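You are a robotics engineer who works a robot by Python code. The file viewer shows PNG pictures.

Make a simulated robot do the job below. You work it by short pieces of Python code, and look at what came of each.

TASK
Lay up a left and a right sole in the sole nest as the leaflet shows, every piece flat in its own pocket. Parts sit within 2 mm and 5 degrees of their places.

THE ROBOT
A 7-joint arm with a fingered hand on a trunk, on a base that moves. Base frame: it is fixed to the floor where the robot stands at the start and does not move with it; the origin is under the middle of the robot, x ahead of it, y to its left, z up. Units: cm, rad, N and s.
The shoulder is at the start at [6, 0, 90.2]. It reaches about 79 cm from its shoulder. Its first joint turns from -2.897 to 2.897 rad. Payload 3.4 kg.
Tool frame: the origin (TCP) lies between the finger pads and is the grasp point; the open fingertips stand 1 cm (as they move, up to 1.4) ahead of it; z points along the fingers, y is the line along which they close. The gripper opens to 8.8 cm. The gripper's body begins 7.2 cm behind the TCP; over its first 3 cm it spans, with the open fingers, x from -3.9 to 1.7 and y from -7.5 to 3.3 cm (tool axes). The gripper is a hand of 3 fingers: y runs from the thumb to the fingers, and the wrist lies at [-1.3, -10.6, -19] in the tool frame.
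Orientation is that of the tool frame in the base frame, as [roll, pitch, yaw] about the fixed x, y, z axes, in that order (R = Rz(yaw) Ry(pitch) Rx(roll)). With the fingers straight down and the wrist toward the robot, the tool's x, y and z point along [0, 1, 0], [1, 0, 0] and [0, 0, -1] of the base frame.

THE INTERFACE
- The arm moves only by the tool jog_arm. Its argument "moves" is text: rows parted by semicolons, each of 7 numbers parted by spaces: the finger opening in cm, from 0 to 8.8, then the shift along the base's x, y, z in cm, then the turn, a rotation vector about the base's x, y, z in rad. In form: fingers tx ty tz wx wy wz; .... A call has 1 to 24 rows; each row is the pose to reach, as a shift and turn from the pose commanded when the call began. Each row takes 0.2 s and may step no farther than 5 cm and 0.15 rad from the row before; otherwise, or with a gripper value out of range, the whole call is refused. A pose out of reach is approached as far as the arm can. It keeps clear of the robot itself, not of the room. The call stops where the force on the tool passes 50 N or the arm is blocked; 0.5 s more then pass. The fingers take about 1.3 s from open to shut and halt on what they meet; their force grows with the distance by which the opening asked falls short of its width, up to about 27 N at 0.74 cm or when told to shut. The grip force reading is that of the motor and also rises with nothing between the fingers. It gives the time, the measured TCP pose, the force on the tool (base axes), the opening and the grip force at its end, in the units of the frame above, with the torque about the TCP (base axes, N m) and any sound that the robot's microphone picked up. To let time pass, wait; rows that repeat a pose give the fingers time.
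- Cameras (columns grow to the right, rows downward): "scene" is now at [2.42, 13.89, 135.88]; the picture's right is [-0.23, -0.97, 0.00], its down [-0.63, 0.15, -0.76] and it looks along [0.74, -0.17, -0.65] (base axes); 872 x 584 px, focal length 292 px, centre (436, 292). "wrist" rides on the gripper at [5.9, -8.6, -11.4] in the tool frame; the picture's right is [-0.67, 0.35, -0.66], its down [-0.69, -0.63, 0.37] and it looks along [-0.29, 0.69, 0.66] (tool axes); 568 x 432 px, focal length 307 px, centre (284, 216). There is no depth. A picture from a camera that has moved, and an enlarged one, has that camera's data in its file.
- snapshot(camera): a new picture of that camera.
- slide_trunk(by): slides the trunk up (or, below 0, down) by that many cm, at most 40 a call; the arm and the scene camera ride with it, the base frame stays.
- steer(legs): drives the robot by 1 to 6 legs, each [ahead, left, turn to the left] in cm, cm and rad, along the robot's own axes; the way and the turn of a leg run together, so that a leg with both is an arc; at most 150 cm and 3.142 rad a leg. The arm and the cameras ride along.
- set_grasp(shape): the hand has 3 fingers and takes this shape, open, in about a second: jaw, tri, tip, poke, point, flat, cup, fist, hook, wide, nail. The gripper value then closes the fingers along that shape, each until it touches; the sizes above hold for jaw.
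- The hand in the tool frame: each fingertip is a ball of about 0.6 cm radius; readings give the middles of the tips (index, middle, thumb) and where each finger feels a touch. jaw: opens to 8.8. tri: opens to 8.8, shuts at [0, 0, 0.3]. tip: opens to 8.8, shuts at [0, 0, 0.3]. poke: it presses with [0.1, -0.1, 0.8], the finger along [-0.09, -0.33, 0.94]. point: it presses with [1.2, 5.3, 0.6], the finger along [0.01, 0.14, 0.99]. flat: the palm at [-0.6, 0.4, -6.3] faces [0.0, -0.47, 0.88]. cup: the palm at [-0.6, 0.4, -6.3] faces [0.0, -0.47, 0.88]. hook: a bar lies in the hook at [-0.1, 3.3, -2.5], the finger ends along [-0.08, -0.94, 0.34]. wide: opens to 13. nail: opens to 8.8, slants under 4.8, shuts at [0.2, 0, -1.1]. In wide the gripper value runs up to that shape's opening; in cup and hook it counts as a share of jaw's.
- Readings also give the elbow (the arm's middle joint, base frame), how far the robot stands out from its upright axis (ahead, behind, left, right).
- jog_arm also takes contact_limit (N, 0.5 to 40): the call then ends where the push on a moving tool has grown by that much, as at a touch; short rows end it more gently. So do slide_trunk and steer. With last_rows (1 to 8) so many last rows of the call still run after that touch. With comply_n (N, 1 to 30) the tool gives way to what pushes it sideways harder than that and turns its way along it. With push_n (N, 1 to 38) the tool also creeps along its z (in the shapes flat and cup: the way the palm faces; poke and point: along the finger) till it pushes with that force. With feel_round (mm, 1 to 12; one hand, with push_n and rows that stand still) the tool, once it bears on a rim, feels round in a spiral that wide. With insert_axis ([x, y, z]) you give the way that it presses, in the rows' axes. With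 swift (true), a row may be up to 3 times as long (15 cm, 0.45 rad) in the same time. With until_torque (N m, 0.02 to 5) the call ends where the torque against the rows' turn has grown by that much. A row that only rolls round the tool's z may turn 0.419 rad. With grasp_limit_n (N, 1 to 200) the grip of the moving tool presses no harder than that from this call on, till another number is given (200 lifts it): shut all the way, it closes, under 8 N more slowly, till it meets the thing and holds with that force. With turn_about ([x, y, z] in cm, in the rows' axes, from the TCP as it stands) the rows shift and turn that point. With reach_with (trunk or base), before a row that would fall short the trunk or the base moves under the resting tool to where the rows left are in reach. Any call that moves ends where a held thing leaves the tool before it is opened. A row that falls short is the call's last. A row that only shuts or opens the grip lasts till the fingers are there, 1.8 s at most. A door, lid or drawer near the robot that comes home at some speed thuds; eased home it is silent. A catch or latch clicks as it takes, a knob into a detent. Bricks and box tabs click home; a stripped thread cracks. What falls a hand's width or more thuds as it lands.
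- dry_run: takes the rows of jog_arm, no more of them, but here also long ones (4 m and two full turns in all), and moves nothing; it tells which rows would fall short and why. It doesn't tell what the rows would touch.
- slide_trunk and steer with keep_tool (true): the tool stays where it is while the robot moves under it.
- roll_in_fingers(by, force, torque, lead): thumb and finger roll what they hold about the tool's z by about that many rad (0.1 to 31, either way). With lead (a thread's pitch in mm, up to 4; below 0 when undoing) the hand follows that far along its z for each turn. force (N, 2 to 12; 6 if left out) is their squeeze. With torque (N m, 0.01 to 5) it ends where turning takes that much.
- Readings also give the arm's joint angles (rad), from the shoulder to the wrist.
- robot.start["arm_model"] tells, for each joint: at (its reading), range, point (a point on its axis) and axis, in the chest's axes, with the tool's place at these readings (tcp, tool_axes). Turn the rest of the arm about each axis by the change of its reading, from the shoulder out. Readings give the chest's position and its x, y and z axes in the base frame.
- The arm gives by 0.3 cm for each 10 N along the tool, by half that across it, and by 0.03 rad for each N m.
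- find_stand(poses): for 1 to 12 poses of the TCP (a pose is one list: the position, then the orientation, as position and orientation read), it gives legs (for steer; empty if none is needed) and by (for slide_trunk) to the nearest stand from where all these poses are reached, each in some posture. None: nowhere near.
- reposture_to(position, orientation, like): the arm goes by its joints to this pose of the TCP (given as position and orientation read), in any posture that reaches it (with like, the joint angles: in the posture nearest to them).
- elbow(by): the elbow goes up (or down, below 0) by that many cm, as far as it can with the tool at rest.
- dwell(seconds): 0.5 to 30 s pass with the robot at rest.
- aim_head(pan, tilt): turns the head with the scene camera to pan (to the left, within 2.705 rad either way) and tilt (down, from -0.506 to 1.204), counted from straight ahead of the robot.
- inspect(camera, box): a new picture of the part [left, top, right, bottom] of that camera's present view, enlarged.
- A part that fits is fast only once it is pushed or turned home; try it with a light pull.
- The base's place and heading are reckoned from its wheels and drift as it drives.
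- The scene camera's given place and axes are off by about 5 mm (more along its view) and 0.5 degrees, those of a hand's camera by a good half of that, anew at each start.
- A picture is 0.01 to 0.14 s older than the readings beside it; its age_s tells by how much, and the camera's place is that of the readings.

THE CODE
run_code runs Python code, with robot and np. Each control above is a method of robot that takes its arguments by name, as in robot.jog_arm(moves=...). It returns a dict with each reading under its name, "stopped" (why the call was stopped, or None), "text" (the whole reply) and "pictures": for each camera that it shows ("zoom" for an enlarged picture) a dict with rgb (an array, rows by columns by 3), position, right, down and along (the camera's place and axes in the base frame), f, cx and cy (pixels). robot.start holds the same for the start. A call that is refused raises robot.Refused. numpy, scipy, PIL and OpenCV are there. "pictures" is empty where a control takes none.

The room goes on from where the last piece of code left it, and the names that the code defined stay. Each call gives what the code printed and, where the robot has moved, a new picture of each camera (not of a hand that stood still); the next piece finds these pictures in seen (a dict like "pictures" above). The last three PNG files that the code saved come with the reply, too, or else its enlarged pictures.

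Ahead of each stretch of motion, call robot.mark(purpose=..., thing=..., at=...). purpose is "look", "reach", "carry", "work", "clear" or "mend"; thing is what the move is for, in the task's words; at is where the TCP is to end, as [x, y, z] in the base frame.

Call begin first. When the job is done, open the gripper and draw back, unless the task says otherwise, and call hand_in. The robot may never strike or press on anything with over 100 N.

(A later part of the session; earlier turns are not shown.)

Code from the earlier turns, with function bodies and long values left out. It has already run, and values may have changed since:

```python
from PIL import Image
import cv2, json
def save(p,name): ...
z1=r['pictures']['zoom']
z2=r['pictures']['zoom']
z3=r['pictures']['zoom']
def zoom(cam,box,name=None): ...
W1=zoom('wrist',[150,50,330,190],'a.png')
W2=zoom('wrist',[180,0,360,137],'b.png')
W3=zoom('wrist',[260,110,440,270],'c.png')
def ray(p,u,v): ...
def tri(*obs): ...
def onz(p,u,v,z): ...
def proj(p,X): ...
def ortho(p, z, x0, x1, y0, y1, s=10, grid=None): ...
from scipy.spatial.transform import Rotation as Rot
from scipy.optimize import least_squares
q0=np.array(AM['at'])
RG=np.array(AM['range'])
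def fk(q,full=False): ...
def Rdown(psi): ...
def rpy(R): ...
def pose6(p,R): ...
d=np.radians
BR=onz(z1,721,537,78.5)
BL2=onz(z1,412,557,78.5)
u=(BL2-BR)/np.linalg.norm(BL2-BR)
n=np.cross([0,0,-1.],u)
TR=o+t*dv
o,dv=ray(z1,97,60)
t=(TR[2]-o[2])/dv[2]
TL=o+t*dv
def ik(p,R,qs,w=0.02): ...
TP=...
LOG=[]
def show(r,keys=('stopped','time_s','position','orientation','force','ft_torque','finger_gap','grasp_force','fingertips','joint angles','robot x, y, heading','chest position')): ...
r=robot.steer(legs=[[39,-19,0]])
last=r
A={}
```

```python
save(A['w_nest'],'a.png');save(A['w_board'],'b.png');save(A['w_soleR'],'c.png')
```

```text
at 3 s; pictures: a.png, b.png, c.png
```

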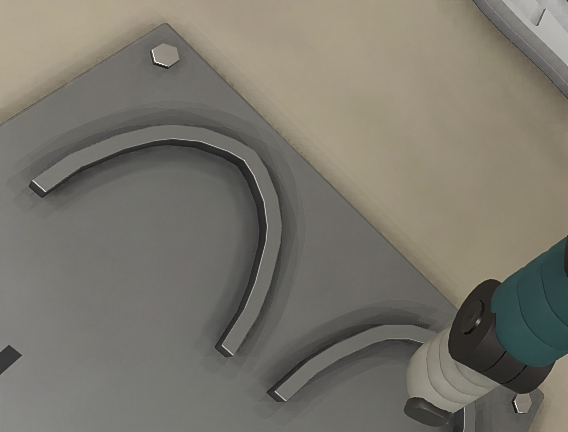

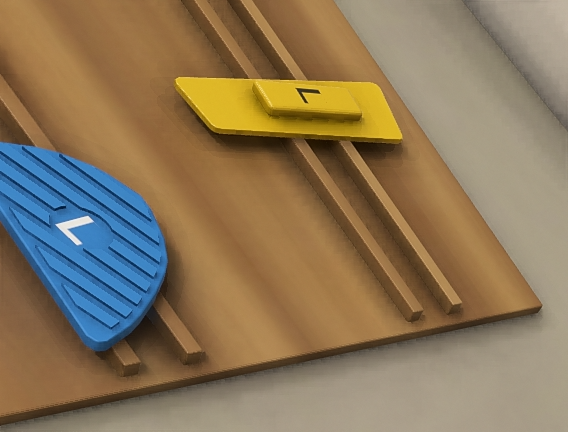

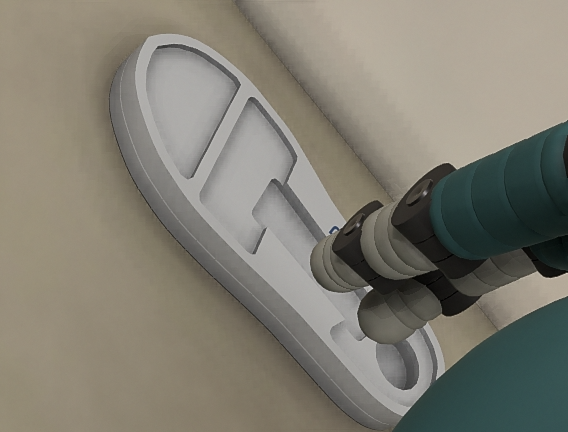

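```python
import copy
# views: name -> (picture, cam kind, pose id, stand)
VIEWS={}
def addview(name,p,kind,pid,stand): VIEWS[name]=dict(p=p,kind=kind,pid=kind+str(pid),stand=stand)
for n,p in dict(z2=z2,z3=z3).items(): addview(n,p,'s',0,'0')
for n,p in dict(W1=W1,W2=W2,W3=W3).items(): addview(n,p,'w',0,'0')
for n in ['nest','soleL','board','soleR']: addview('A_'+n,A[n],'s',1,'A')
for n in ['w_nest','w_nest1','w_nest2','w_board','w_soleR']: addview('A_'+n,A[n],'w',1,'A')
CAL={'s':np.zeros(6),'w':np.zeros(6)};DRIFT={'0':np.zeros(3)};PN={}
def camR(p):
    R=np.stack([p['right'],p['down'],p['along']],1);U,_,Vt=np.linalg.svd(R);return U@Vt
def correct(p,kind,stand=None,pid=None,cal=None,drift=None,pn=None):
    cal=CAL if cal is None else cal;drift=DRIFT if drift is None else drift;pn=PN if pn is None else pn
    R=camR(p);t=np.array(p['position'],float);c=cal[kind]
    t=t+R@c[:3];R=R@Rot.from_rotvec(c[3:]).as_matrix()
    if pid in pn:
        e=pn[pid];t=t+e[:3];R=Rot.from_rotvec(e[3:]).as_matrix()@R
    if stand in drift:
        dx,dy,da=drift[stand];Rz=Rot.from_rotvec([0,0,da]).as_matrix();piv=np.array([80,-10,0.]);t=Rz@(t-piv)+piv+[dx,dy,0];R=Rz@R
    q=dict(p);q.update(position=t,right=R[:,0],down=R[:,1],along=R[:,2]);return q
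def V(name,**k):
    v=VIEWS[name];return correct(v['p'],v['kind'],v['stand'],v['pid'],**k)
OBS={}  # point -> {view:(u,v)}
def ob(pt,**k): OBS.setdefault(pt,{}).update(k)
ob('foreR',z2=(206,135),A_board=(298,97))
ob('shankR',z2=(290,132),W2=(316,65),A_board=(400,93))
ob('shankL',z2=(480,134),W2=(412,217),A_board=(635,98),A_w_board=(306,96))
ob('plug2',z2=(310,216),W2=(254,101),A_board=(395,243))
ob('plug1',z2=(419,218),W2=(313,193),A_board=(534,246))
ob('toeL',z2=(544,224),W2=(379,296),A_board=(692,253),A_w_board=(72,230))
ob('heelL',z2=(154,296),A_board=(158,390))
ob('toeR',z2=(281,297),W2=(162,93),A_board=(324,393))
ob('foreL',z2=(408,300),W2=(238,207),A_board=(494,399))
ob('heelR',z2=(536,302),W2=(309,317),A_board=(659,402))
ob('soleL',z2=(507,437),W1=(253,180),A_soleL=(382,240))
ob('boltFL',z3=(166,263),W3=(232,133),A_nest=(103,88),A_w_nest=(165,54))
ob('boltNL',z3=(254,486),W3=(104,315),A_nest=(186,531))
ob('boltFR',A_nest=(529,46),A_w_nest=(523,403))
def patch(p,c,h,s=40):
    return ortho(p,c[2],c[0]-h,c[0]+h,c[1]-h,c[1]+h,s=s)
PTS={}
def tripts():
    for k,o in OBS.items():
        if len(o)>=2: PTS[k]=tri(*[(V(n),*uv) for n,uv in o.items()])[0]
def refine(k,ref,h=0.55,m=0.35,s=60):
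    z=PTS[k][2];pr=V(ref);c=onz(pr,*OBS[k][ref],z)
    T=cv2.GaussianBlur(patch(pr,c,h,s).astype(np.float32).mean(2),(0,0),1.5);out={}
    for n,uv in OBS[k].items():
        if n==ref: continue
        p=V(n);c2=onz(p,*uv,z);I=cv2.GaussianBlur(patch(p,c2,h+m,s).astype(np.float32).mean(2),(0,0),1.5)
        M=cv2.matchTemplate(I,T,cv2.TM_CCOEFF_NORMED);i,j=np.unravel_index(M.argmax(),M.shape)
        if 0<i<M.shape[0]-1 and 0<j<M.shape[1]-1:
            di=.5*(M[i-1,j]-M[i+1,j])/(M[i-1,j]-2*M[i,j]+M[i+1,j]);dj=.5*(M[i,j-1]-M[i,j+1])/(M[i,j-1]-2*M[i,j]+M[i,j+1])
            c3=np.array([c2[0]+h+m-(i+di+T.shape[0]/2)/s,c2[1]+h+m-(j+dj+T.shape[1]/2)/s,z])
            new=proj(p,c3)[0];out[n]=(round(float(M.max()),2),(new-uv).round(1))
            if M.max()>0.6: OBS[k][n]=tuple(new)
    return out
tripts()
for k in OBS:
    if k.startswith('plug') or k.startswith('bolt'): continue
    ref=[n for n in OBS[k] if n.startswith('A_')][0]
    print(k,PTS[k],refine(k,ref))
TOOLOBS=[] # (view, uv, X in tool frame, T reading)
EXTRA=[]
def BA(verbose=True):
    names=[k for k in OBS if len(OBS[k])>=2]
    pids=sorted({VIEWS[n]['pid'] for k in names for n in OBS[k]});dr=sorted(DRIFT)
    for k in names:
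        if k not in PTS: PTS[k]=tri(*[(V(n),*uv) for n,uv in OBS[k].items()])[0]
    x0=np.concatenate([CAL['s'],CAL['w']]+[DRIFT[k] for k in dr]+[PN.get(k,np.zeros(6)) for k in pids]+[PTS[k] for k in names])
    def un(x):
        cal={'s':x[:6],'w':x[6:12]};i=12;drf={}
        for k in dr: drf[k]=x[i:i+3];i+=3
        pn={}
        for k in pids: pn[k]=x[i:i+6];i+=6
        return cal,drf,pn,dict(zip(names,x[i:].reshape(-1,3)))
    byv={}
    for k in names:
        for n,uv in OBS[k].items(): byv.setdefault(n,[]).append((k,uv))
    def f(x,det=False):
        cal,drf,pn,P=un(x);res=[];D={}
        for n,l in byv.items():
            p=V(n,cal=cal,drift=drf,pn=pn);e=proj(p,np.array([P[k] for k,_ in l]))-np.array([uv for _,uv in l]);res.append(e.ravel()/0.7)
            if det: D[n]={k:ee.round(1).tolist() for (k,_),ee in zip(l,e)}
        if det: return D
        res+= [cal['s']/[.35,.35,.5,.006,.006,.006],cal['w']/[.2,.2,.3,.004,.004,.004]]
        res+=[drf[k]/[.7,.7,.01] for k in dr]+[pn[k]/[.05,.05,.05,.001,.001,.001] for k in pids]
        for g in EXTRA: res.append(np.atleast_1d(g(cal,drf,pn,P)))
        return np.concatenate(res)
    s=least_squares(f,x0,loss='soft_l1',f_scale=2,x_scale='jac')
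    cal,drf,pn,P=un(s.x);CAL.update(cal);DRIFT.update(drf);PN.update(pn);PTS.update(P)
    sd=np.sqrt(np.diag(np.linalg.pinv(s.jac.T@s.jac)));c2,d2,p2,P2=un(sd)
    if verbose:
        print('cost',round(s.cost,1),'n',len(s.fun)-len(s.x))
        for k in 'sw': print(k,cal[k][:3],cal[k][3:]*1000,'sd',c2[k][:3],c2[k][3:]*1000)
        print({k:v*[1,1,1000] for k,v in drf.items()})
        if verbose>1 or verbose is True:
            for k in names: print(k,P[k],P2[k])
        print('big',{n:{k:e for k,e in dd.items() if max(map(abs,e))>1.5} for n,dd in f(s.x,True).items() if any(max(map(abs,e))>1.5 for e in dd.values())})
def samez(ks,sd=0.02):
    return lambda cal,drf,pn,P: (np.array([P[k][2] for k in ks])-np.mean([P[k][2] for k in ks]))/sd
EXTRA+= [samez(['foreR','foreL','toeL','toeR']),samez(['heelL','heelR']),samez(['plug1','plug2']),samez(['shankL','shankR']),samez(['boltFL','boltNL','boltFR'])]
BA()
```

```text
foreR [105.81  14.87  82.41] {'z2': (0.96, array([0.4, 0.9]))}
shankR [106.13   9.66  81.56] {'z2': (0.96, array([-0.8,  0.1])), 'W2': (0.95, array([ 0.7, -1.8]))}
shankL [102.68  -1.86  81.76] {'z2': (0.94, array([-0.4,  0.6])), 'W2': (0.94, array([ 2.1, -0.1])), 'A_w_board': (0.98, array([ 4.5, -1.8]))}
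toeL [91.69 -3.7  81.6 ] {'z2': (0.95, array([-0.5, -0.8])), 'W2': (0.94, array([-0. ,  0.1])), 'A_w_board': (0.99, array([ 6.2, -0.5]))}
heelL [88.11 18.81 82.44] {'z2': (0.98, array([-1.1, -0.3]))}
toeR [87.36 11.96 81.56] {'z2': (0.98, array([-1.2,  0.3])), 'W2': (0.97, array([-0.7, -1.3]))}
foreL [85.46  5.12 81.63] {'z2': (0.97, array([1.9, 0.3])), 'W2': (0.98, array([-1.7,  1. ]))}
heelR [83.67 -1.59 81.66] {'z2': (0.97, array([-0.2, -0.1])), 'W2': (0.98, array([-0.8, -0.1]))}
soleL [71.7   2.28 81.99] {'z2': (0.98, array([ 0.5, -0.1])), 'W1': (0.98, array([0.5, 1.2]))}
cost 11.3 n 55
s [0.1  0.39 0.36] [ 5.82  1.64 -0.19] sd [0.24 0.22 0.45] [2.15 3.21 2.91]
w [ 0.08 -0.09 -0.14] [2.47 1.78 0.99] sd [0.19 0.19 0.3 ] [2.8  2.36 2.94]
{'0': array([-0.48,  0.5 ,  3.74])}
foreR [107.19  14.99  81.44] [0.56 0.44 0.46]
shankR [106.01   9.88  81.73] [0.54 0.39 0.47]
shankL [103.03  -1.71  81.73] [0.5  0.29 0.46]
plug2 [95.66  9.7  81.46] [0.44 0.37 0.47]
plug1 [94.07  3.49 81.46] [0.42 0.32 0.47]
toeL [92.04 -3.54 81.44] [0.39 0.27 0.46]
heelL [89.17 19.01 81.44] [0.39 0.45 0.46]
toeR [87.47 12.21 81.44] [0.37 0.39 0.46]
foreL [85.59  5.27 81.44] [0.35 0.32 0.46]
heelR [83.92 -1.44 81.44] [0.33 0.27 0.46]
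soleL [71.98  2.4  81.62] [0.27 0.29 0.46]
boltFL [ 86.4  -16.4   80.58] [0.34 0.22 0.47]
boltNL [ 63.93 -14.31  80.58] [0.24 0.21 0.47]
boltFR [ 84.26 -38.93  80.58] [0.33 0.35 0.47]
big {}
at 3 s; pictures: none, as the robot has not moved
```

```python
def Tof(r): return np.array(r['position'],float),Rot.from_euler('xyz',r['orientation']).as_matrix()
def drawtips(p,r,rad=0.6):
    t,R=Tof(r);im=p['rgb'].copy()
    for f in r['fingertips']:
        c=t+R@np.array(f);dv=c-p['position'];dv/=np.linalg.norm(dv);a=np.cross(dv,[0,0,1]);a/=np.linalg.norm(a);b=np.cross(dv,a)
        th=np.linspace(0,2*np.pi,60);uv=proj(p,c+rad*(np.outer(np.cos(th),a)+np.outer(np.sin(th),b)))
        cv2.polylines(im,[np.round((uv-.5)*16).astype(np.int32)],True,(255,0,0),1,cv2.LINE_AA,4)
    return im
A['w_f']=zoom('wrist',[265,170,360,242]);A['w_t']=zoom('wrist',[180,330,275,402])
A['s_f']=zoom('scene',[440,230,585,327])
a=np.hstack([drawtips(correct(A['w_f'],'w'),last),drawtips(correct(A['w_t'],'w'),last)])
Image.fromarray(a).save('a.png')
Image.fromarray(drawtips(correct(A['s_f'],'s'),last)).save('b.png')
Image.fromarray(ortho(V('A_nest'),80.9,60,90,-42,-12,s=34,grid=5)).save('c.png')
```

```text
at 3 s; pictures: a.png, b.png, c.png
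```

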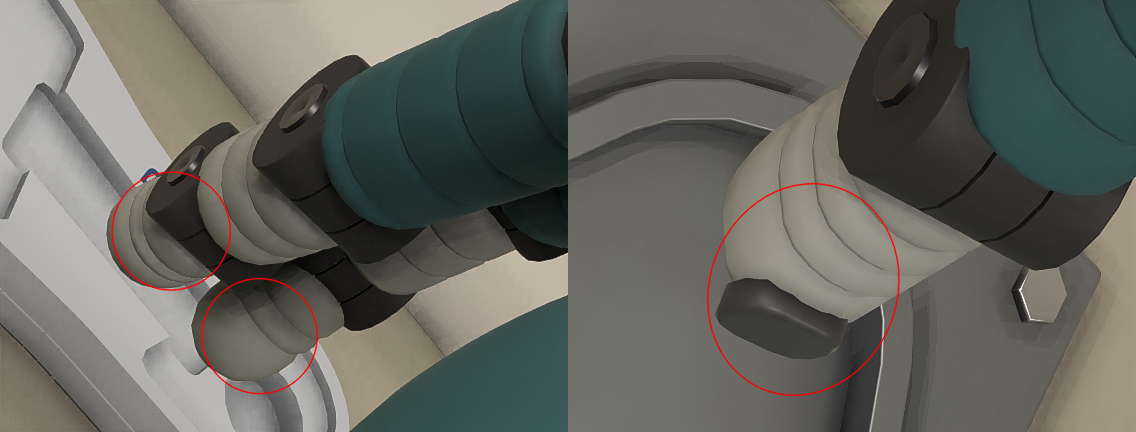

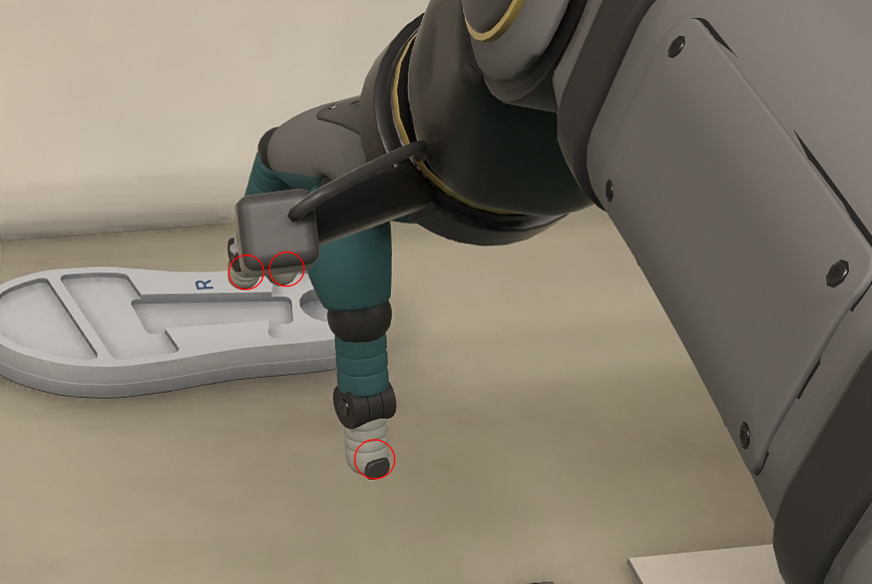

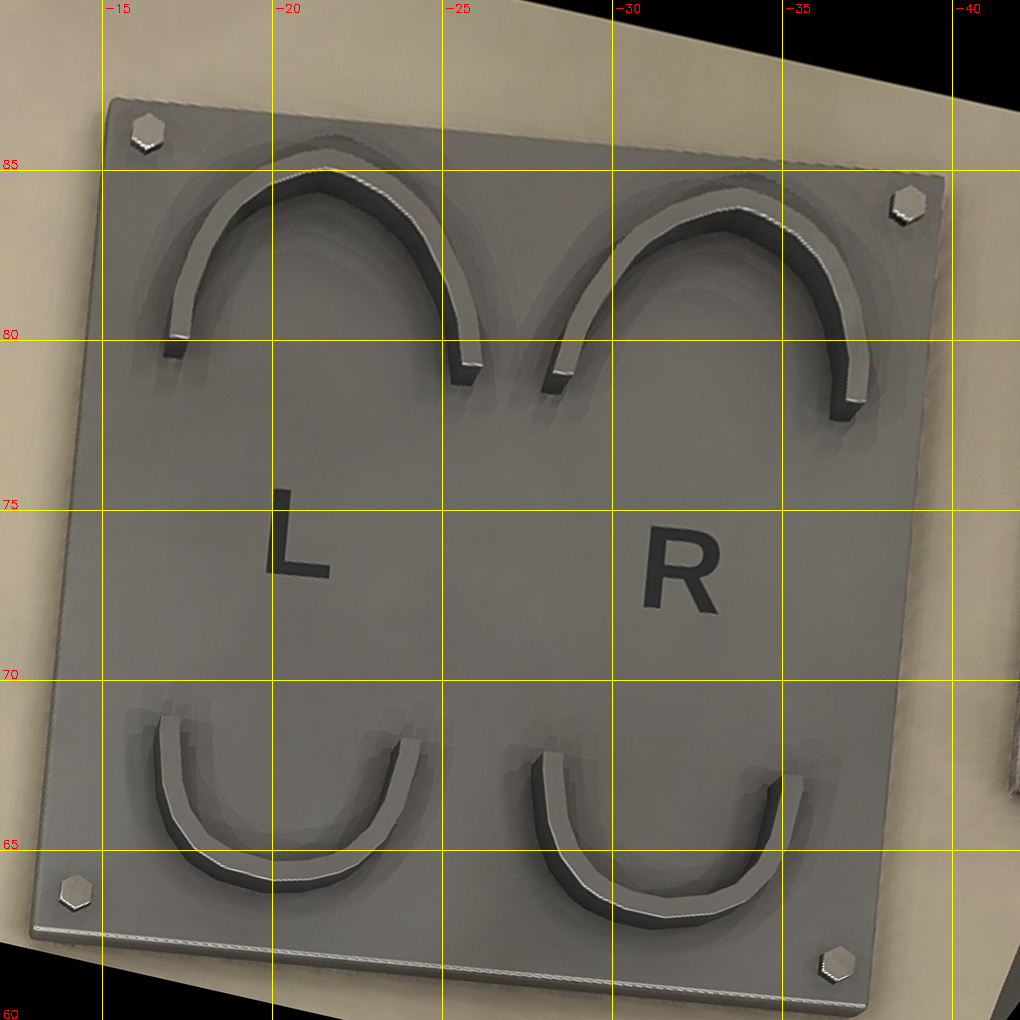

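```python
def R2(a): return np.array([[np.cos(a),-np.sin(a)],[np.sin(a),np.cos(a)]])
def orthoF(p,fr,z,x0,x1,y0,y1,s=40,grid=None):
    # frame fr=(x,y,heading); picture up=+x local, left=+y local
    xs=x1-(np.arange(int(round((x1-x0)*s)))+.5)/s; ys=y1-(np.arange(int(round((y1-y0)*s)))+.5)/s
    X,Y=np.meshgrid(xs,ys,indexing='ij');L=np.stack([X,Y],-1).reshape(-1,2)@R2(fr[2]).T+np.array(fr[:2])
    uv=proj(p,np.c_[L,np.full(len(L),z)]).reshape(X.shape+(2,)).astype(np.float32)
    im=cv2.remap(p['rgb'],uv[...,0]-.5,uv[...,1]-.5,cv2.INTER_CUBIC)
    if grid:
        ov=im.copy()
        for x in np.arange(np.ceil(x0/grid)*grid,x1,grid):
            r=int((x1-x)*s);cv2.line(ov,(0,r),(im.shape[1],r),(255,255,0),1);cv2.putText(im,'%g'%x,(2,r-2),0,.4,(255,0,0),1)
        for y in np.arange(np.ceil(y0/grid)*grid,y1,grid):
            c=int((y1-y)*s);cv2.line(ov,(c,0),(c,im.shape[0]),(255,255,0),1);cv2.putText(im,'%g'%y,(c+2,12),0,.4,(255,0,0),1)
        im=cv2.addWeighted(im,.75,ov,.25,0)
    return im
zs=PTS['soleL'][2]
h=onz(V('A_soleL'),104,352,zs);t=onz(V('A_soleL'),746,221,zs);print(h,t,np.linalg.norm(h-t),np.degrees(np.arctan2(*(t-h)[1::-1])))
frL0=np.array([*(h+t)[:2]/2,np.arctan2(*(t-h)[1::-1])])
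a=np.hstack([orthoF(V('A_soleL'),frL0,zs,-11,11,-5,5,s=50),orthoF(V('W1'),frL0,zs,-11,11,-5,5,s=50)])
Image.fromarray(a).save('a.png')
```

```text
[70.16 10.86 81.62] [70.03 -9.18 81.62] 20.037153277877415 -90.38201316241546
at 3 s; pictures: a.png
```

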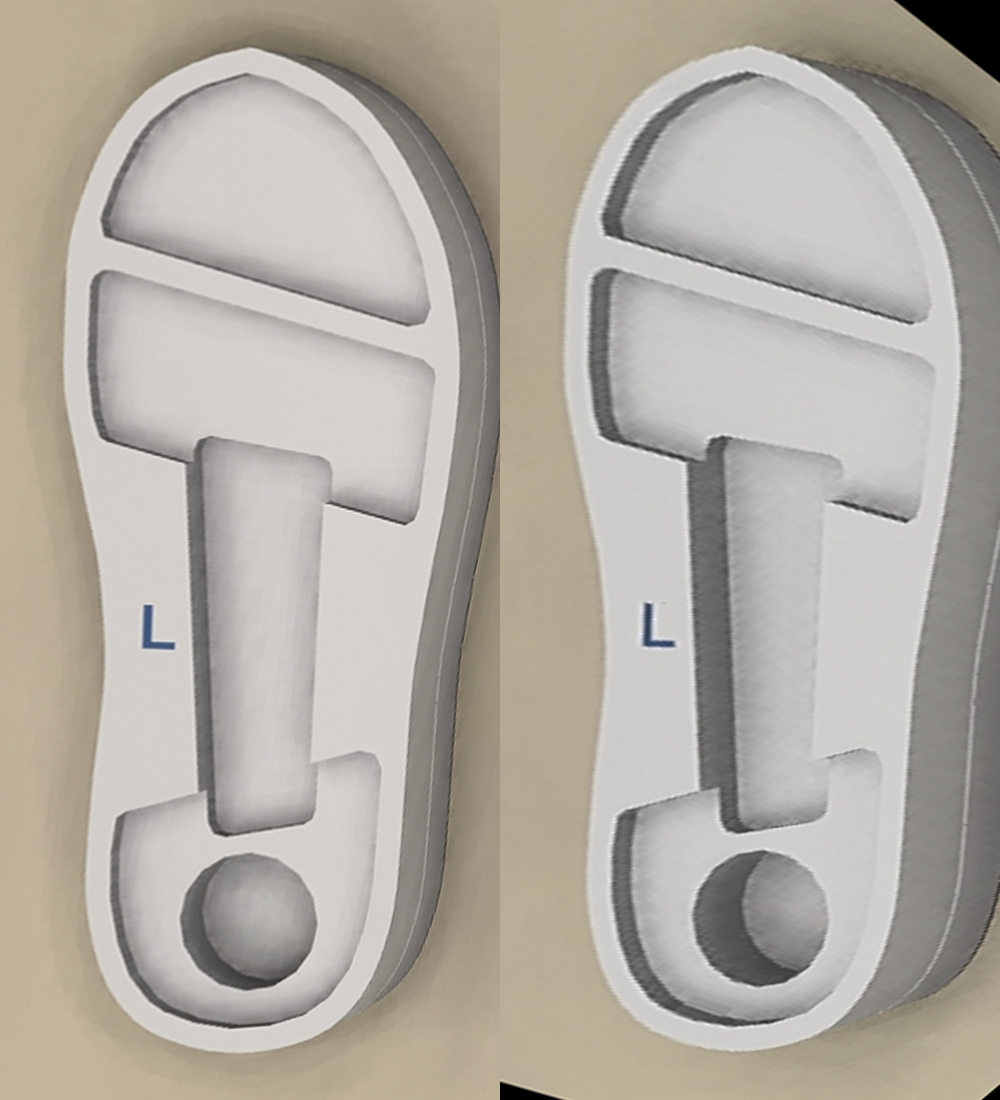

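```python
from scipy.ndimage import map_coordinates, gaussian_filter1d
def px2(l): a=np.array(l,float);return np.c_[11-a[:,1]/50,5-a[:,0]/50]
outer=px2([(250,47),(215,55),(180,71),(150,93),(122,122),(100,160),(82,205),(70,255),(66,305),(64,365),(68,420),(80,475),(94,530),(101,585),(104,645),(103,700),(96,760),(88,820),(85,880),(90,930),(102,975),(125,1012),(160,1038),(200,1050),(245,1052),(285,1045),(325,1027),(357,1003),(380,965),(395,920),(404,870),(408,800),(411,740),(414,680),(422,615),(437,545),(452,475),(459,410),(460,355),(455,300),(442,245),(420,195),(395,150),(368,113),(335,83),(295,62)])
ptoe=px2([(248,73),(215,83),(185,97),(160,115),(138,142),(118,180),(102,222),(104,235),(112,239),(260,282),(408,325),(423,322),(430,308),(418,255),(398,205),(375,163),(350,128),(320,103),(285,85)])
pfore=px2([(103,270),(93,276),(90,288),(89,360),(93,410),(98,436),(108,443),(186,462),(327,501),(403,524),(414,520),(419,510),(428,450),(434,400),(435,372),(428,362),(260,313)])
pheel=px2([(199,792),(122,813),(115,820),(111,870),(114,920),(125,965),(145,995),(175,1016),(210,1025),(250,1027),(290,1018),(325,998),(350,970),(367,925),(376,870),(381,810),(381,765),(375,754),(360,751),(311,764)])
def area(P): return .5*np.sum(P[:,0]*np.roll(P[:,1],-1)-np.roll(P[:,0],-1)*P[:,1])
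def resamp(P,step=0.15):
    if area(P)<0: P=P[::-1]
    Q=np.vstack([P,P[:1]]);s=np.r_[0,np.cumsum(np.linalg.norm(np.diff(Q,axis=0),axis=1))];n=int(s[-1]/step);t=np.arange(n)*s[-1]/n
    return np.c_[np.interp(t,s,Q[:,0]),np.interp(t,s,Q[:,1])]
def normals(P):
    T=np.roll(P,-1,0)-np.roll(P,1,0);T/=np.linalg.norm(T,axis=1)[:,None];return np.c_[T[:,1],-T[:,0]]*np.sign(area(P))
def pose3(q):
    # q: x,y,heading,z[,rx,ry]
    R=Rot.from_rotvec([0,0,q[2]]).as_matrix()
    if len(q)>4: R=Rot.from_rotvec([q[4],q[5],0]).as_matrix()@R
    return np.array([q[0],q[1],q[3]]),R
def to3(P,z=0): return np.c_[P,np.full(len(P),z)] if P.shape[1]==2 else P
def W(q,P,z=0): t,R=pose3(q);return to3(P,z)@R.T+t
def gray(p): return p['rgb'].astype(np.float32).mean(2)
def esearch(p,X,N,rng,pol,ch=None,sig=0.02,tw=0.05,near=0.0):
    # offsets along N (cm) of the strongest step; pol +1: brighter toward +N; 0: any
    ts=np.arange(-rng,rng+1e-6,0.01);I=gray(p) if ch is None else ch(p);Tn=np.cross(N,[0,0,1.]);prof=0;ok=np.ones(len(X),bool)
    for w in (-tw,0,tw):
        P=X[:,None]+N[:,None]*ts[None,:,None]+Tn[:,None]*w;uv=proj(p,P.reshape(-1,3)).reshape(len(X),-1,2)
        ok&=((uv[...,0]>2)&(uv[...,0]<I.shape[1]-2)&(uv[...,1]>2)&(uv[...,1]<I.shape[0]-2)).all(1)
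        prof=prof+map_coordinates(I,[uv[...,1]-.5,uv[...,0]-.5],order=1,mode='nearest')/3
    g=gaussian_filter1d(prof,sig/0.01,axis=1,order=1,mode='nearest')*(sig/0.01)*2.5
    g=np.abs(g) if np.isscalar(pol) and pol==0 else g*np.reshape(pol,(-1,1))
    gw=g*(1-near*(ts/rng)**2)
    i=gw.argmax(1);ok&=(i>0)&(i<len(ts)-1);i=np.clip(i,1,len(ts)-2);k=np.arange(len(X))
    a,b,c=g[k,i-1],g[k,i],g[k,i+1];den=a-2*b+c;dd=np.clip(np.where(np.abs(den)>1e-9,.5*(a-c)/np.where(np.abs(den)>1e-9,den,1),0),-1,1)
    return ts[i]+dd*.01,np.where(ok,b,0)
def snake(p,q,P,pol,rng=0.1,z=0,thr=3,sm=1.2,ch=None,step=0.15):
    P=resamp(P,step)
    for it in range(2):
        N=normals(P);o,s=esearch(p,W(q,P,z),to3(N)@pose3(q)[1].T,rng,pol,ch,near=.4);w=(s>thr)*1.
        o=gaussian_filter1d(o*w,sm,mode='wrap')/(gaussian_filter1d(w,sm,mode='wrap')+.05);P=P+N*o[:,None];rng*=.6
    return P
def draw(im,p,X,col=(255,0,0),closed=True):
    cv2.polylines(im,[np.round((proj(p,X)-.5)*16).astype(np.int32)],closed,col,1,cv2.LINE_AA,4);return im
qL0=np.r_[frL0,zs];pv=V('A_soleL')
SOLE=dict(outer=snake(pv,qL0,outer,-1),toe=snake(pv,qL0,ptoe,1,.07),fore=snake(pv,qL0,pfore,1,.07),heel=snake(pv,qL0,pheel,1,.07))
im=pv['rgb'].copy()
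for k,P in SOLE.items(): draw(im,pv,W(qL0,P))
Image.fromarray(im).save('a.png')
def mirror(P): return (P*[1,-1])[::-1]
# cradle fit
def cradle_pts(side):
    P=SOLE['outer'] if side=='L' else mirror(SOLE['outer']);N=normals(gaussian_filter1d(P,1.5,axis=0,mode='wrap'));m=(P[:,0]>5.3)|(P[:,0]<-6.6);return P[m],N[m]
im=V('A_nest')['rgb'].copy();imw=V('A_w_nest')['rgb'].copy()
NEST={'L':np.array([74.85,-20.95,d(-5.3),81.05]),'R':np.array([73.8,-32.3,d(-5.3),81.05])}
for sd in 'LR':
    P,N=cradle_pts(sd)
    for c in (0.12,0.7):
        for I,pp in ((im,V('A_nest')),(imw,V('A_w_nest'))):
            for u,v in proj(pp,W(NEST[sd],P+N*c)): cv2.circle(I,(int(u),int(v)),1,(255,0,0),-1)
Image.fromarray(im).save('b.png');Image.fromarray(imw).save('c.png')
```

```text
at 3 s; pictures: a.png, b.png, c.png
```

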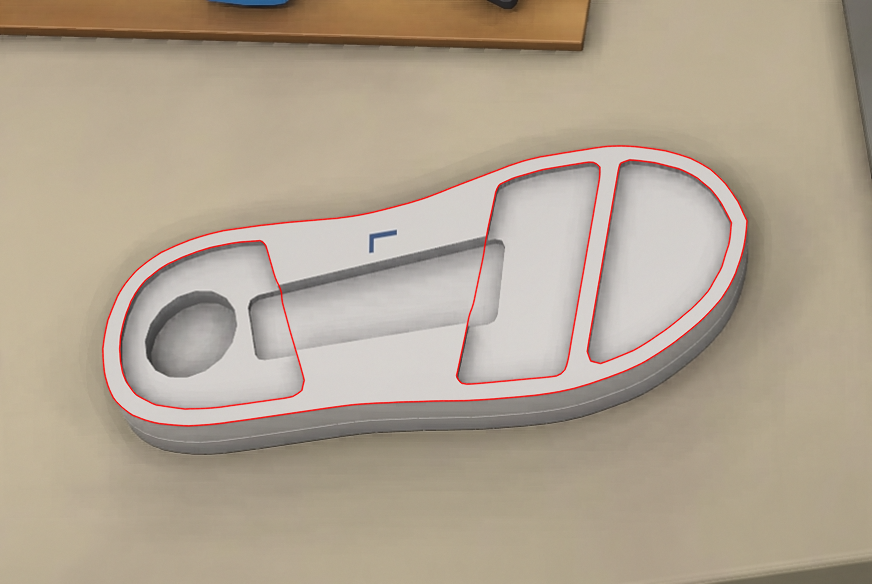

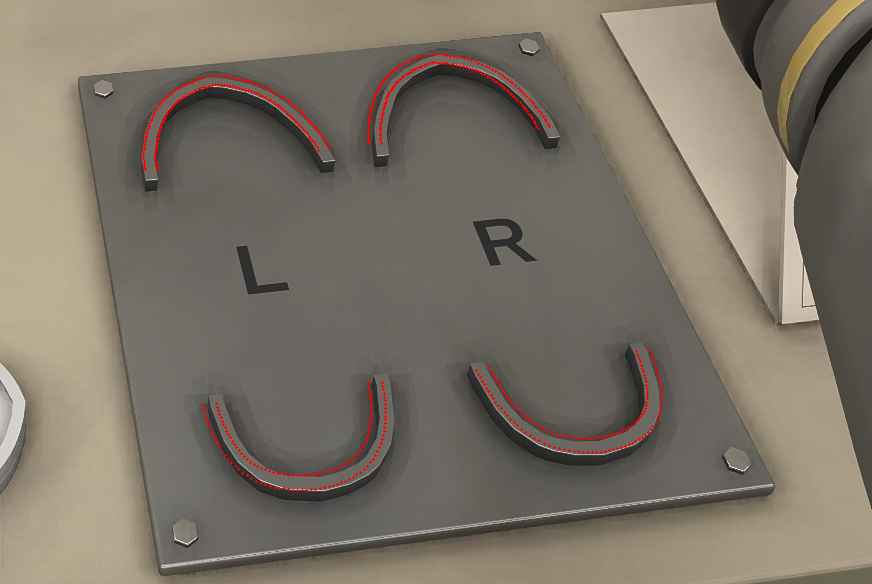

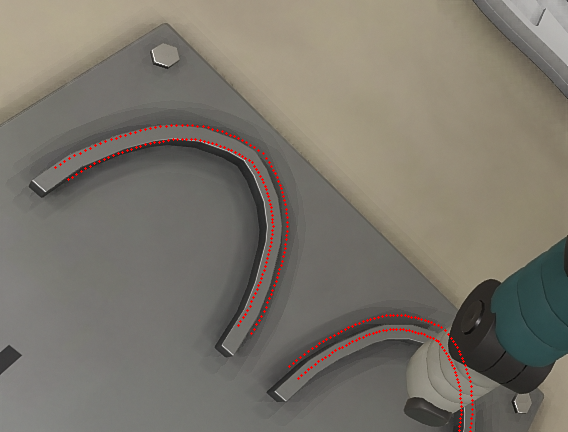

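```python
def efit(model,x0,views,rngs=(0.35,0.2,0.1,0.06),prior=None,thr=4,ch=None,verbose=True,masks=None):
    # model(x)-> X(n,3), N(n,3), pol(n)
    x=np.array(x0,float);xi=x.copy()
    for rng in rngs:
        X,N,pol=model(x);data=[]
        for j,p in enumerate(views):
            o,s=esearch(p,X,N,rng,pol,ch,near=.3);m=s>thr
            if masks is not None and masks[j] is not None:
                uv=np.clip(proj(p,X).astype(int),0,[p['rgb'].shape[1]-1,p['rgb'].shape[0]-1]);m&=masks[j][uv[:,1],uv[:,0]]
            E=X[m]+N[m]*o[m,None];Tn=np.cross(N[m],[0,0,1.]);C=np.array(p['position']);nn=np.cross(E-C,Tn);nn/=np.linalg.norm(nn,axis=1)[:,None]
            nn*=np.sign((nn*N[m]).sum(1))[:,None]
            data.append((m,nn,C,np.sqrt(np.minimum(s[m],20)/20)))
        def f(x):
            X,_,_=model(x);r=[w*((X[m]-C)*nn).sum(1)/0.02 for m,nn,C,w in data]
            if prior is not None: r.append((x-xi)/np.array(prior))
            return np.concatenate(r)
        s=least_squares(f,x,loss='cauchy',f_scale=max(1,rng/0.07),x_scale='jac');x=s.x
    X,_,_=model(x)
    if verbose: print('  fit',np.array2string(x,precision=3),'n',[int(m.sum()) for m,*_ in data],'of',len(X),'medres',[round(float(np.median(np.abs(((X[m]-C)*nn).sum(1)))),3) if m.any() else None for m,nn,C,w in data])
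    return x
def cradle_model(side):
    P,N=cradle_pts(side)
    def m(x):
        q=x[:4];R=pose3(q)[1];N3=to3(N)@R.T
        return np.vstack([W(q,P+N*x[4]),W(q,P+N*(x[4]+x[5]))]),np.vstack([N3,N3]),np.r_[np.ones(len(P)),-np.ones(len(P))]
    return m
for sd in 'LR':
    x=efit(cradle_model(sd),np.r_[NEST[sd],.12,.58],[V('A_nest')],prior=[1,1,.1,.001,.2,.2])
    x=efit(cradle_model(sd),x,[V('A_nest'),V('A_w_nest')],rngs=(.2,.1,.06),prior=[1,1,.1,1,.2,.2]);NEST[sd]=x[:4];print(sd,np.degrees(x[2]))
def sole_model(side,keys=('outer','toe','fore','heel')):
    Ps=[];Ns=[];pol=[]
    for k in keys:
        P=SOLE[k];N=normals(P);m=np.ones(len(P),bool)
        if k=='fore': m=~((P[:,0]<2.2)&(P[:,1]<1.45)&(P[:,1]>-1.7))
        if k=='heel': m=~((P[:,0]>-5.2)&(P[:,1]<1.2)&(P[:,1]>-1.4))
        Ps.append(P[m]);Ns.append(N[m]);pol.append(np.full(m.sum(),-1 if k=='outer' else 1))
    P=np.vstack(Ps);N=np.vstack(Ns);pol=np.concatenate(pol)
    if side=='R': P=P*[1,-1];N=N*[1,-1]
    def m(q): return W(q,P),to3(N)@pose3(q)[1].T,pol
    return m
qL=efit(sole_model('L'),qL0,[V('A_soleL'),V('W1')],prior=[1,1,.1,1])
h=onz(V('z3'),401,93,zs);t=onz(V('z3'),128,101,zs);qR=np.r_[(h+t)[:2]/2,np.arctan2(*(t-h)[1::-1]),zs];print(qR)
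addview('A_s_f',A['s_f'],'s',1,'A')
qR=efit(sole_model('R'),qR,[V('A_soleR'),V('A_w_soleR'),V('z3')],rngs=(.6,.35,.2,.1,.06),prior=[1,1,.1,1])
im=V('A_w_soleR')['rgb'].copy();im2=V('A_soleR')['rgb'].copy()
for k,P in SOLE.items(): draw(im,V('A_w_soleR'),W(qR,mirror(P)));draw(im2,V('A_soleR'),W(qR,mirror(P)))
Image.fromarray(im).save('a.png');Image.fromarray(im2).save('b.png')
im=V('A_nest')['rgb'].copy()
for sd in 'LR': draw(im,V('A_nest'),W(NEST[sd],SOLE['outer'] if sd=='L' else mirror(SOLE['outer'])))
Image.fromarray(im).save('c.png')
```

```text
fit [ 74.748 -21.031  -0.058  81.05    0.103   0.599] n [314] of 314 medres [0.01]
  fit [ 74.62  -20.974  -0.058  81.249   0.077   0.593] n [314, 174] of 314 medres [0.01, 0.008]
L -3.3295305003894122
  fit [ 73.674 -32.39   -0.129  81.05    0.101   0.603] n [314] of 314 medres [0.009]
  fit [ 73.57  -32.303  -0.129  81.222   0.08    0.597] n [314, 93] of 314 medres [0.009, 0.011]
R -7.412066728304526
  fit [70.109  0.83  -1.577 81.595] n [650, 643] of 650 medres [0.005, 0.009]
[105.18 -29.84   1.41  81.62]
  fit [105.217 -29.863   1.42   81.528] n [445, 512, 532] of 650 medres [0.008, 0.011, 0.005]
at 3 s; pictures: a.png, b.png, c.png
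```

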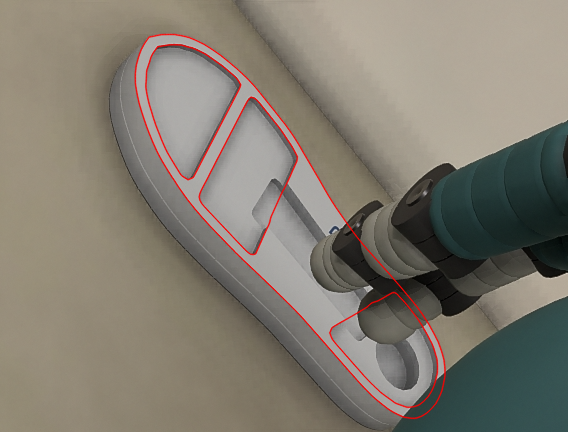

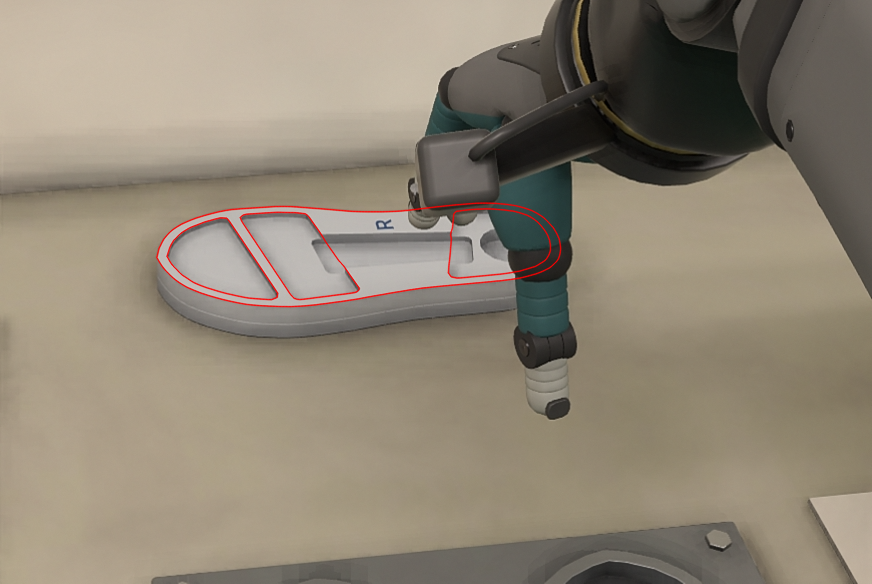

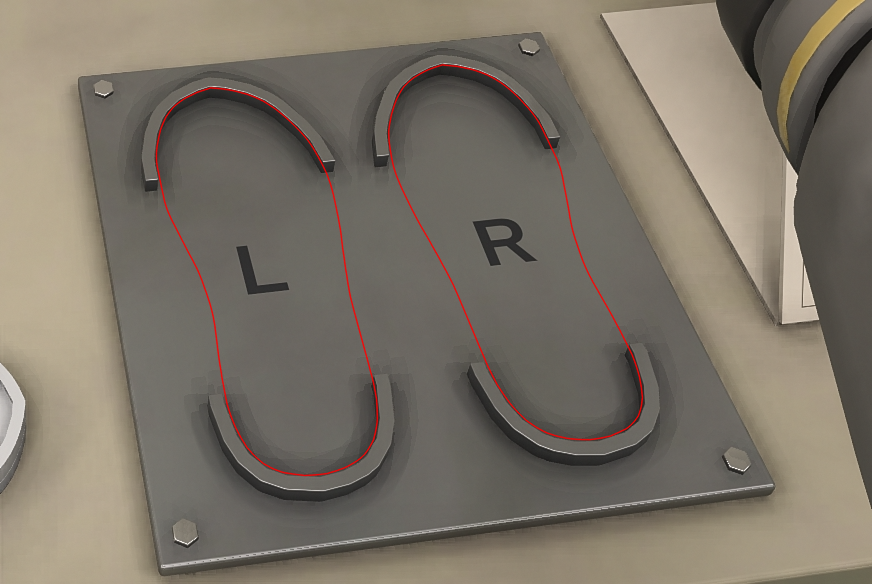

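```python
from scipy.interpolate import CubicSpline, PchipInterpolator
CMD=list(Tof(last));CMD[1]=Rdown(np.arctan2(CMD[1][1,1],CMD[1][0,1]));GAP=8.8;NP=1
def psi_of(R): return np.arctan2(R[1,1],R[0,1])
def Rtool(psi,lean=0.,roll=0.): return Rdown(psi)@Rot.from_rotvec([roll,lean,0]).as_matrix()
def plan(way,dpsi=None,Rend=None,gap=None,vmax=4.2,wmax=0.135,nmin=2,turn=(0,1),gturn=(0,1),hold=0):
    """smooth path from the commanded pose through way points; total turn dpsi about z, plus the rest to Rend"""
    p0,R0=CMD;pts=np.array([p0]+[np.array(w,float) for w in way]);seg=np.maximum(np.linalg.norm(np.diff(pts,axis=0),axis=1),1e-6)
    s=np.r_[0,np.cumsum(seg**.75)];s/=s[-1];sp=PchipInterpolator(s,pts,axis=0)
    if Rend is None: Rend=Rot.from_rotvec([0,0,dpsi or 0]).as_matrix()@R0
    if dpsi is None: dpsi=(psi_of(Rend)-psi_of(R0)+np.pi)%(2*np.pi)-np.pi
    rest=Rot.from_matrix((Rot.from_rotvec([0,0,dpsi]).as_matrix()@R0).T@Rend).as_rotvec()
    g1=GAP if gap is None else gap
    def ease(t,a=.28):
        t=np.clip(t,0,1);v=1/(1-a);return np.where(t<a,v*t*t/(2*a),np.where(t>1-a,1-v*(1-t)**2/(2*a),v*(t-a/2)))
    for n in range(nmin,200):
        t=np.arange(n+1)/n;u=ease(t);P=sp(u);w=ease((t-turn[0])/(turn[1]-turn[0]),.2)
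        Rs=[Rot.from_rotvec([0,0,dpsi*k]).as_matrix()@R0@Rot.from_rotvec(rest*k).as_matrix() for k in w]
        if np.linalg.norm(np.diff(P,axis=0),axis=1).max()<=vmax and max(Rot.from_matrix(Rs[i+1]@Rs[i].T).magnitude() for i in range(n))<=wmax: break
    G=GAP+(g1-GAP)*np.clip((t-gturn[0])/(gturn[1]-gturn[0]),0,1)
    rows=[(G[i],P[i],Rs[i]) for i in range(1,n+1)];return rows+[rows[-1]]*hold
def rowtext(rows):
    return '; '.join('%.2f %.3f %.3f %.3f %.5f %.5f %.5f'%(g,*(p-CMD[0]),*Rot.from_matrix(R@CMD[1].T).as_rotvec()) for g,p,R in rows)
def dry(rows):
    k=int(np.ceil(len(rows)/24));rr=rows[::-1][::k][::-1];r=robot.dry_run(moves=rowtext(rr));print('DRY',r['text'][:700]);return r
def run(rows,quiet=False,**kw):
    global last,GAP,NP
    while rows:
        part,rows=rows[:24],rows[24:]
        r=robot.jog_arm(moves=rowtext(part),**kw);last=r;LOG.append(r);NP+=1;GAP=float(part[-1][0])
        if r['stopped']:
            print('STOPPED',r['text']);CMD[0],CMD[1]=Tof(r);return r
        CMD[0],CMD[1]=part[-1][1].copy(),part[-1][2].copy()
    if not quiet:
        show(r);t,R=Tof(r);print('   meas-cmd',t-CMD[0],Rot.from_matrix(R@CMD[1].T).as_rotvec()*1000)
    return r
def across(P,x,dl):
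    # chord through outline P at local x, along direction 90deg+dl
    u=np.array([-np.sin(dl),np.cos(dl)]);v=np.array([np.cos(dl),np.sin(dl)]);a=(P-[x,0])@v;out=[]
    for i in range(len(P)):
        j=(i+1)%len(P)
        if a[i]*a[j]<0: out.append(P[i]+(P[j]-P[i])*a[i]/(a[i]-a[j]))
    return np.array(out)
ch=across(SOLE['outer'],-0.8,d(-3.5));gS=ch.mean(0);print(ch,np.linalg.norm(ch[0]-ch[1]))
gL=W(qL,gS[None])[0];psiL=qL[2]+d(90-3.5);print(gL,np.degrees(psiL))
tgt=gL+np.array([0.07*np.cos(psiL),0.07*np.sin(psiL),0])
rows=plan([[76,-11,95],[tgt[0],tgt[1],86.0]],Rend=Rtool(psiL),gap=8.4);print(len(rows));dry(rows)
```

```text
[[-0.62  2.99]
 [-1.01 -3.51]] 6.520492026325362
[69.85  1.65 81.59] -3.8618576443612858
12
DRY every row is in reach
fingertips at the last pose, as now bent (base frame): [[74.9, 1.8, 85.8], [74.9, 0.4, 85.7], [65.0, 2.0, 85.9]]
at 3 s; pictures: scene, wrist
```

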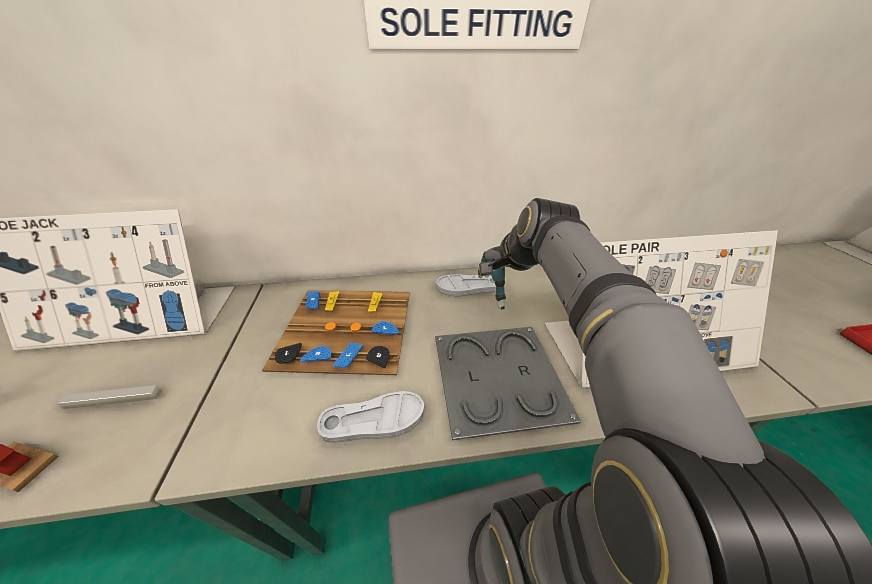

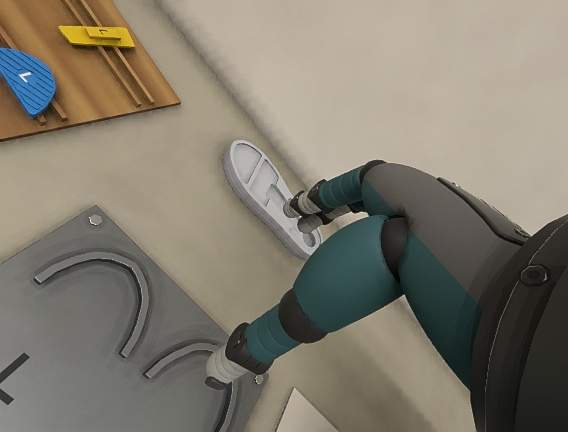

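```python
r=run(rows)
def grab(cam,X,name=None,margin=12,stand='A',key=None,minw=None):
    """zoom on the 3D points X"""
    kind=cam[0];base=robot.snapshot(camera=cam)['pictures'][cam];uv=proj(correct(base,kind),X);H,Wd=base['rgb'].shape[:2]
    l,t=np.maximum(uv.min(0)-margin,0);r_,b=np.minimum(uv.max(0)+margin,[Wd,H]);w=max(r_-l,(b-t)*Wd/H,minw or Wd/6);w=min(w,Wd);h=w*H/Wd
    cx=np.clip((l+r_)/2,w/2,Wd-w/2);cy=np.clip((t+b)/2,h/2,H-h/2)
    z=zoom(cam,[cx-w/2,cy-h/2,cx+w/2,cy+h/2],name)
    if key: addview(key,z,kind,NP,stand)
    return z
grab('wrist',W(qL,SOLE['outer']),'a.png',key='p2_w')
```

```text
stopped=None; time_s=6.3; position=[69.89, 1.67, 85.92]; orientation=[3.138, 0.0, 1.508]; force=[0.6, 0.3, -0.1]; ft_torque=[0.0, -0.02, -0.01]; finger_gap=7.85; grasp_force=0.0; fingertips=[[0.48, 4.8, 0.16], [-0.86, 4.83, 0.23], [-0.06, -4.92, 0.09]]; joint angles=[0.11, -0.511, 0.853, 2.351, -0.136, 0.686, 0.92]; robot x, y, heading=[38.42, -18.48, 0.005]; chest position=[38.36, -18.47, 90.17]
   meas-cmd [-0.03  0.03 -0.08] [-0.23 -3.59  4.61]
at 6 s; pictures: scene, wrist, a.png
```

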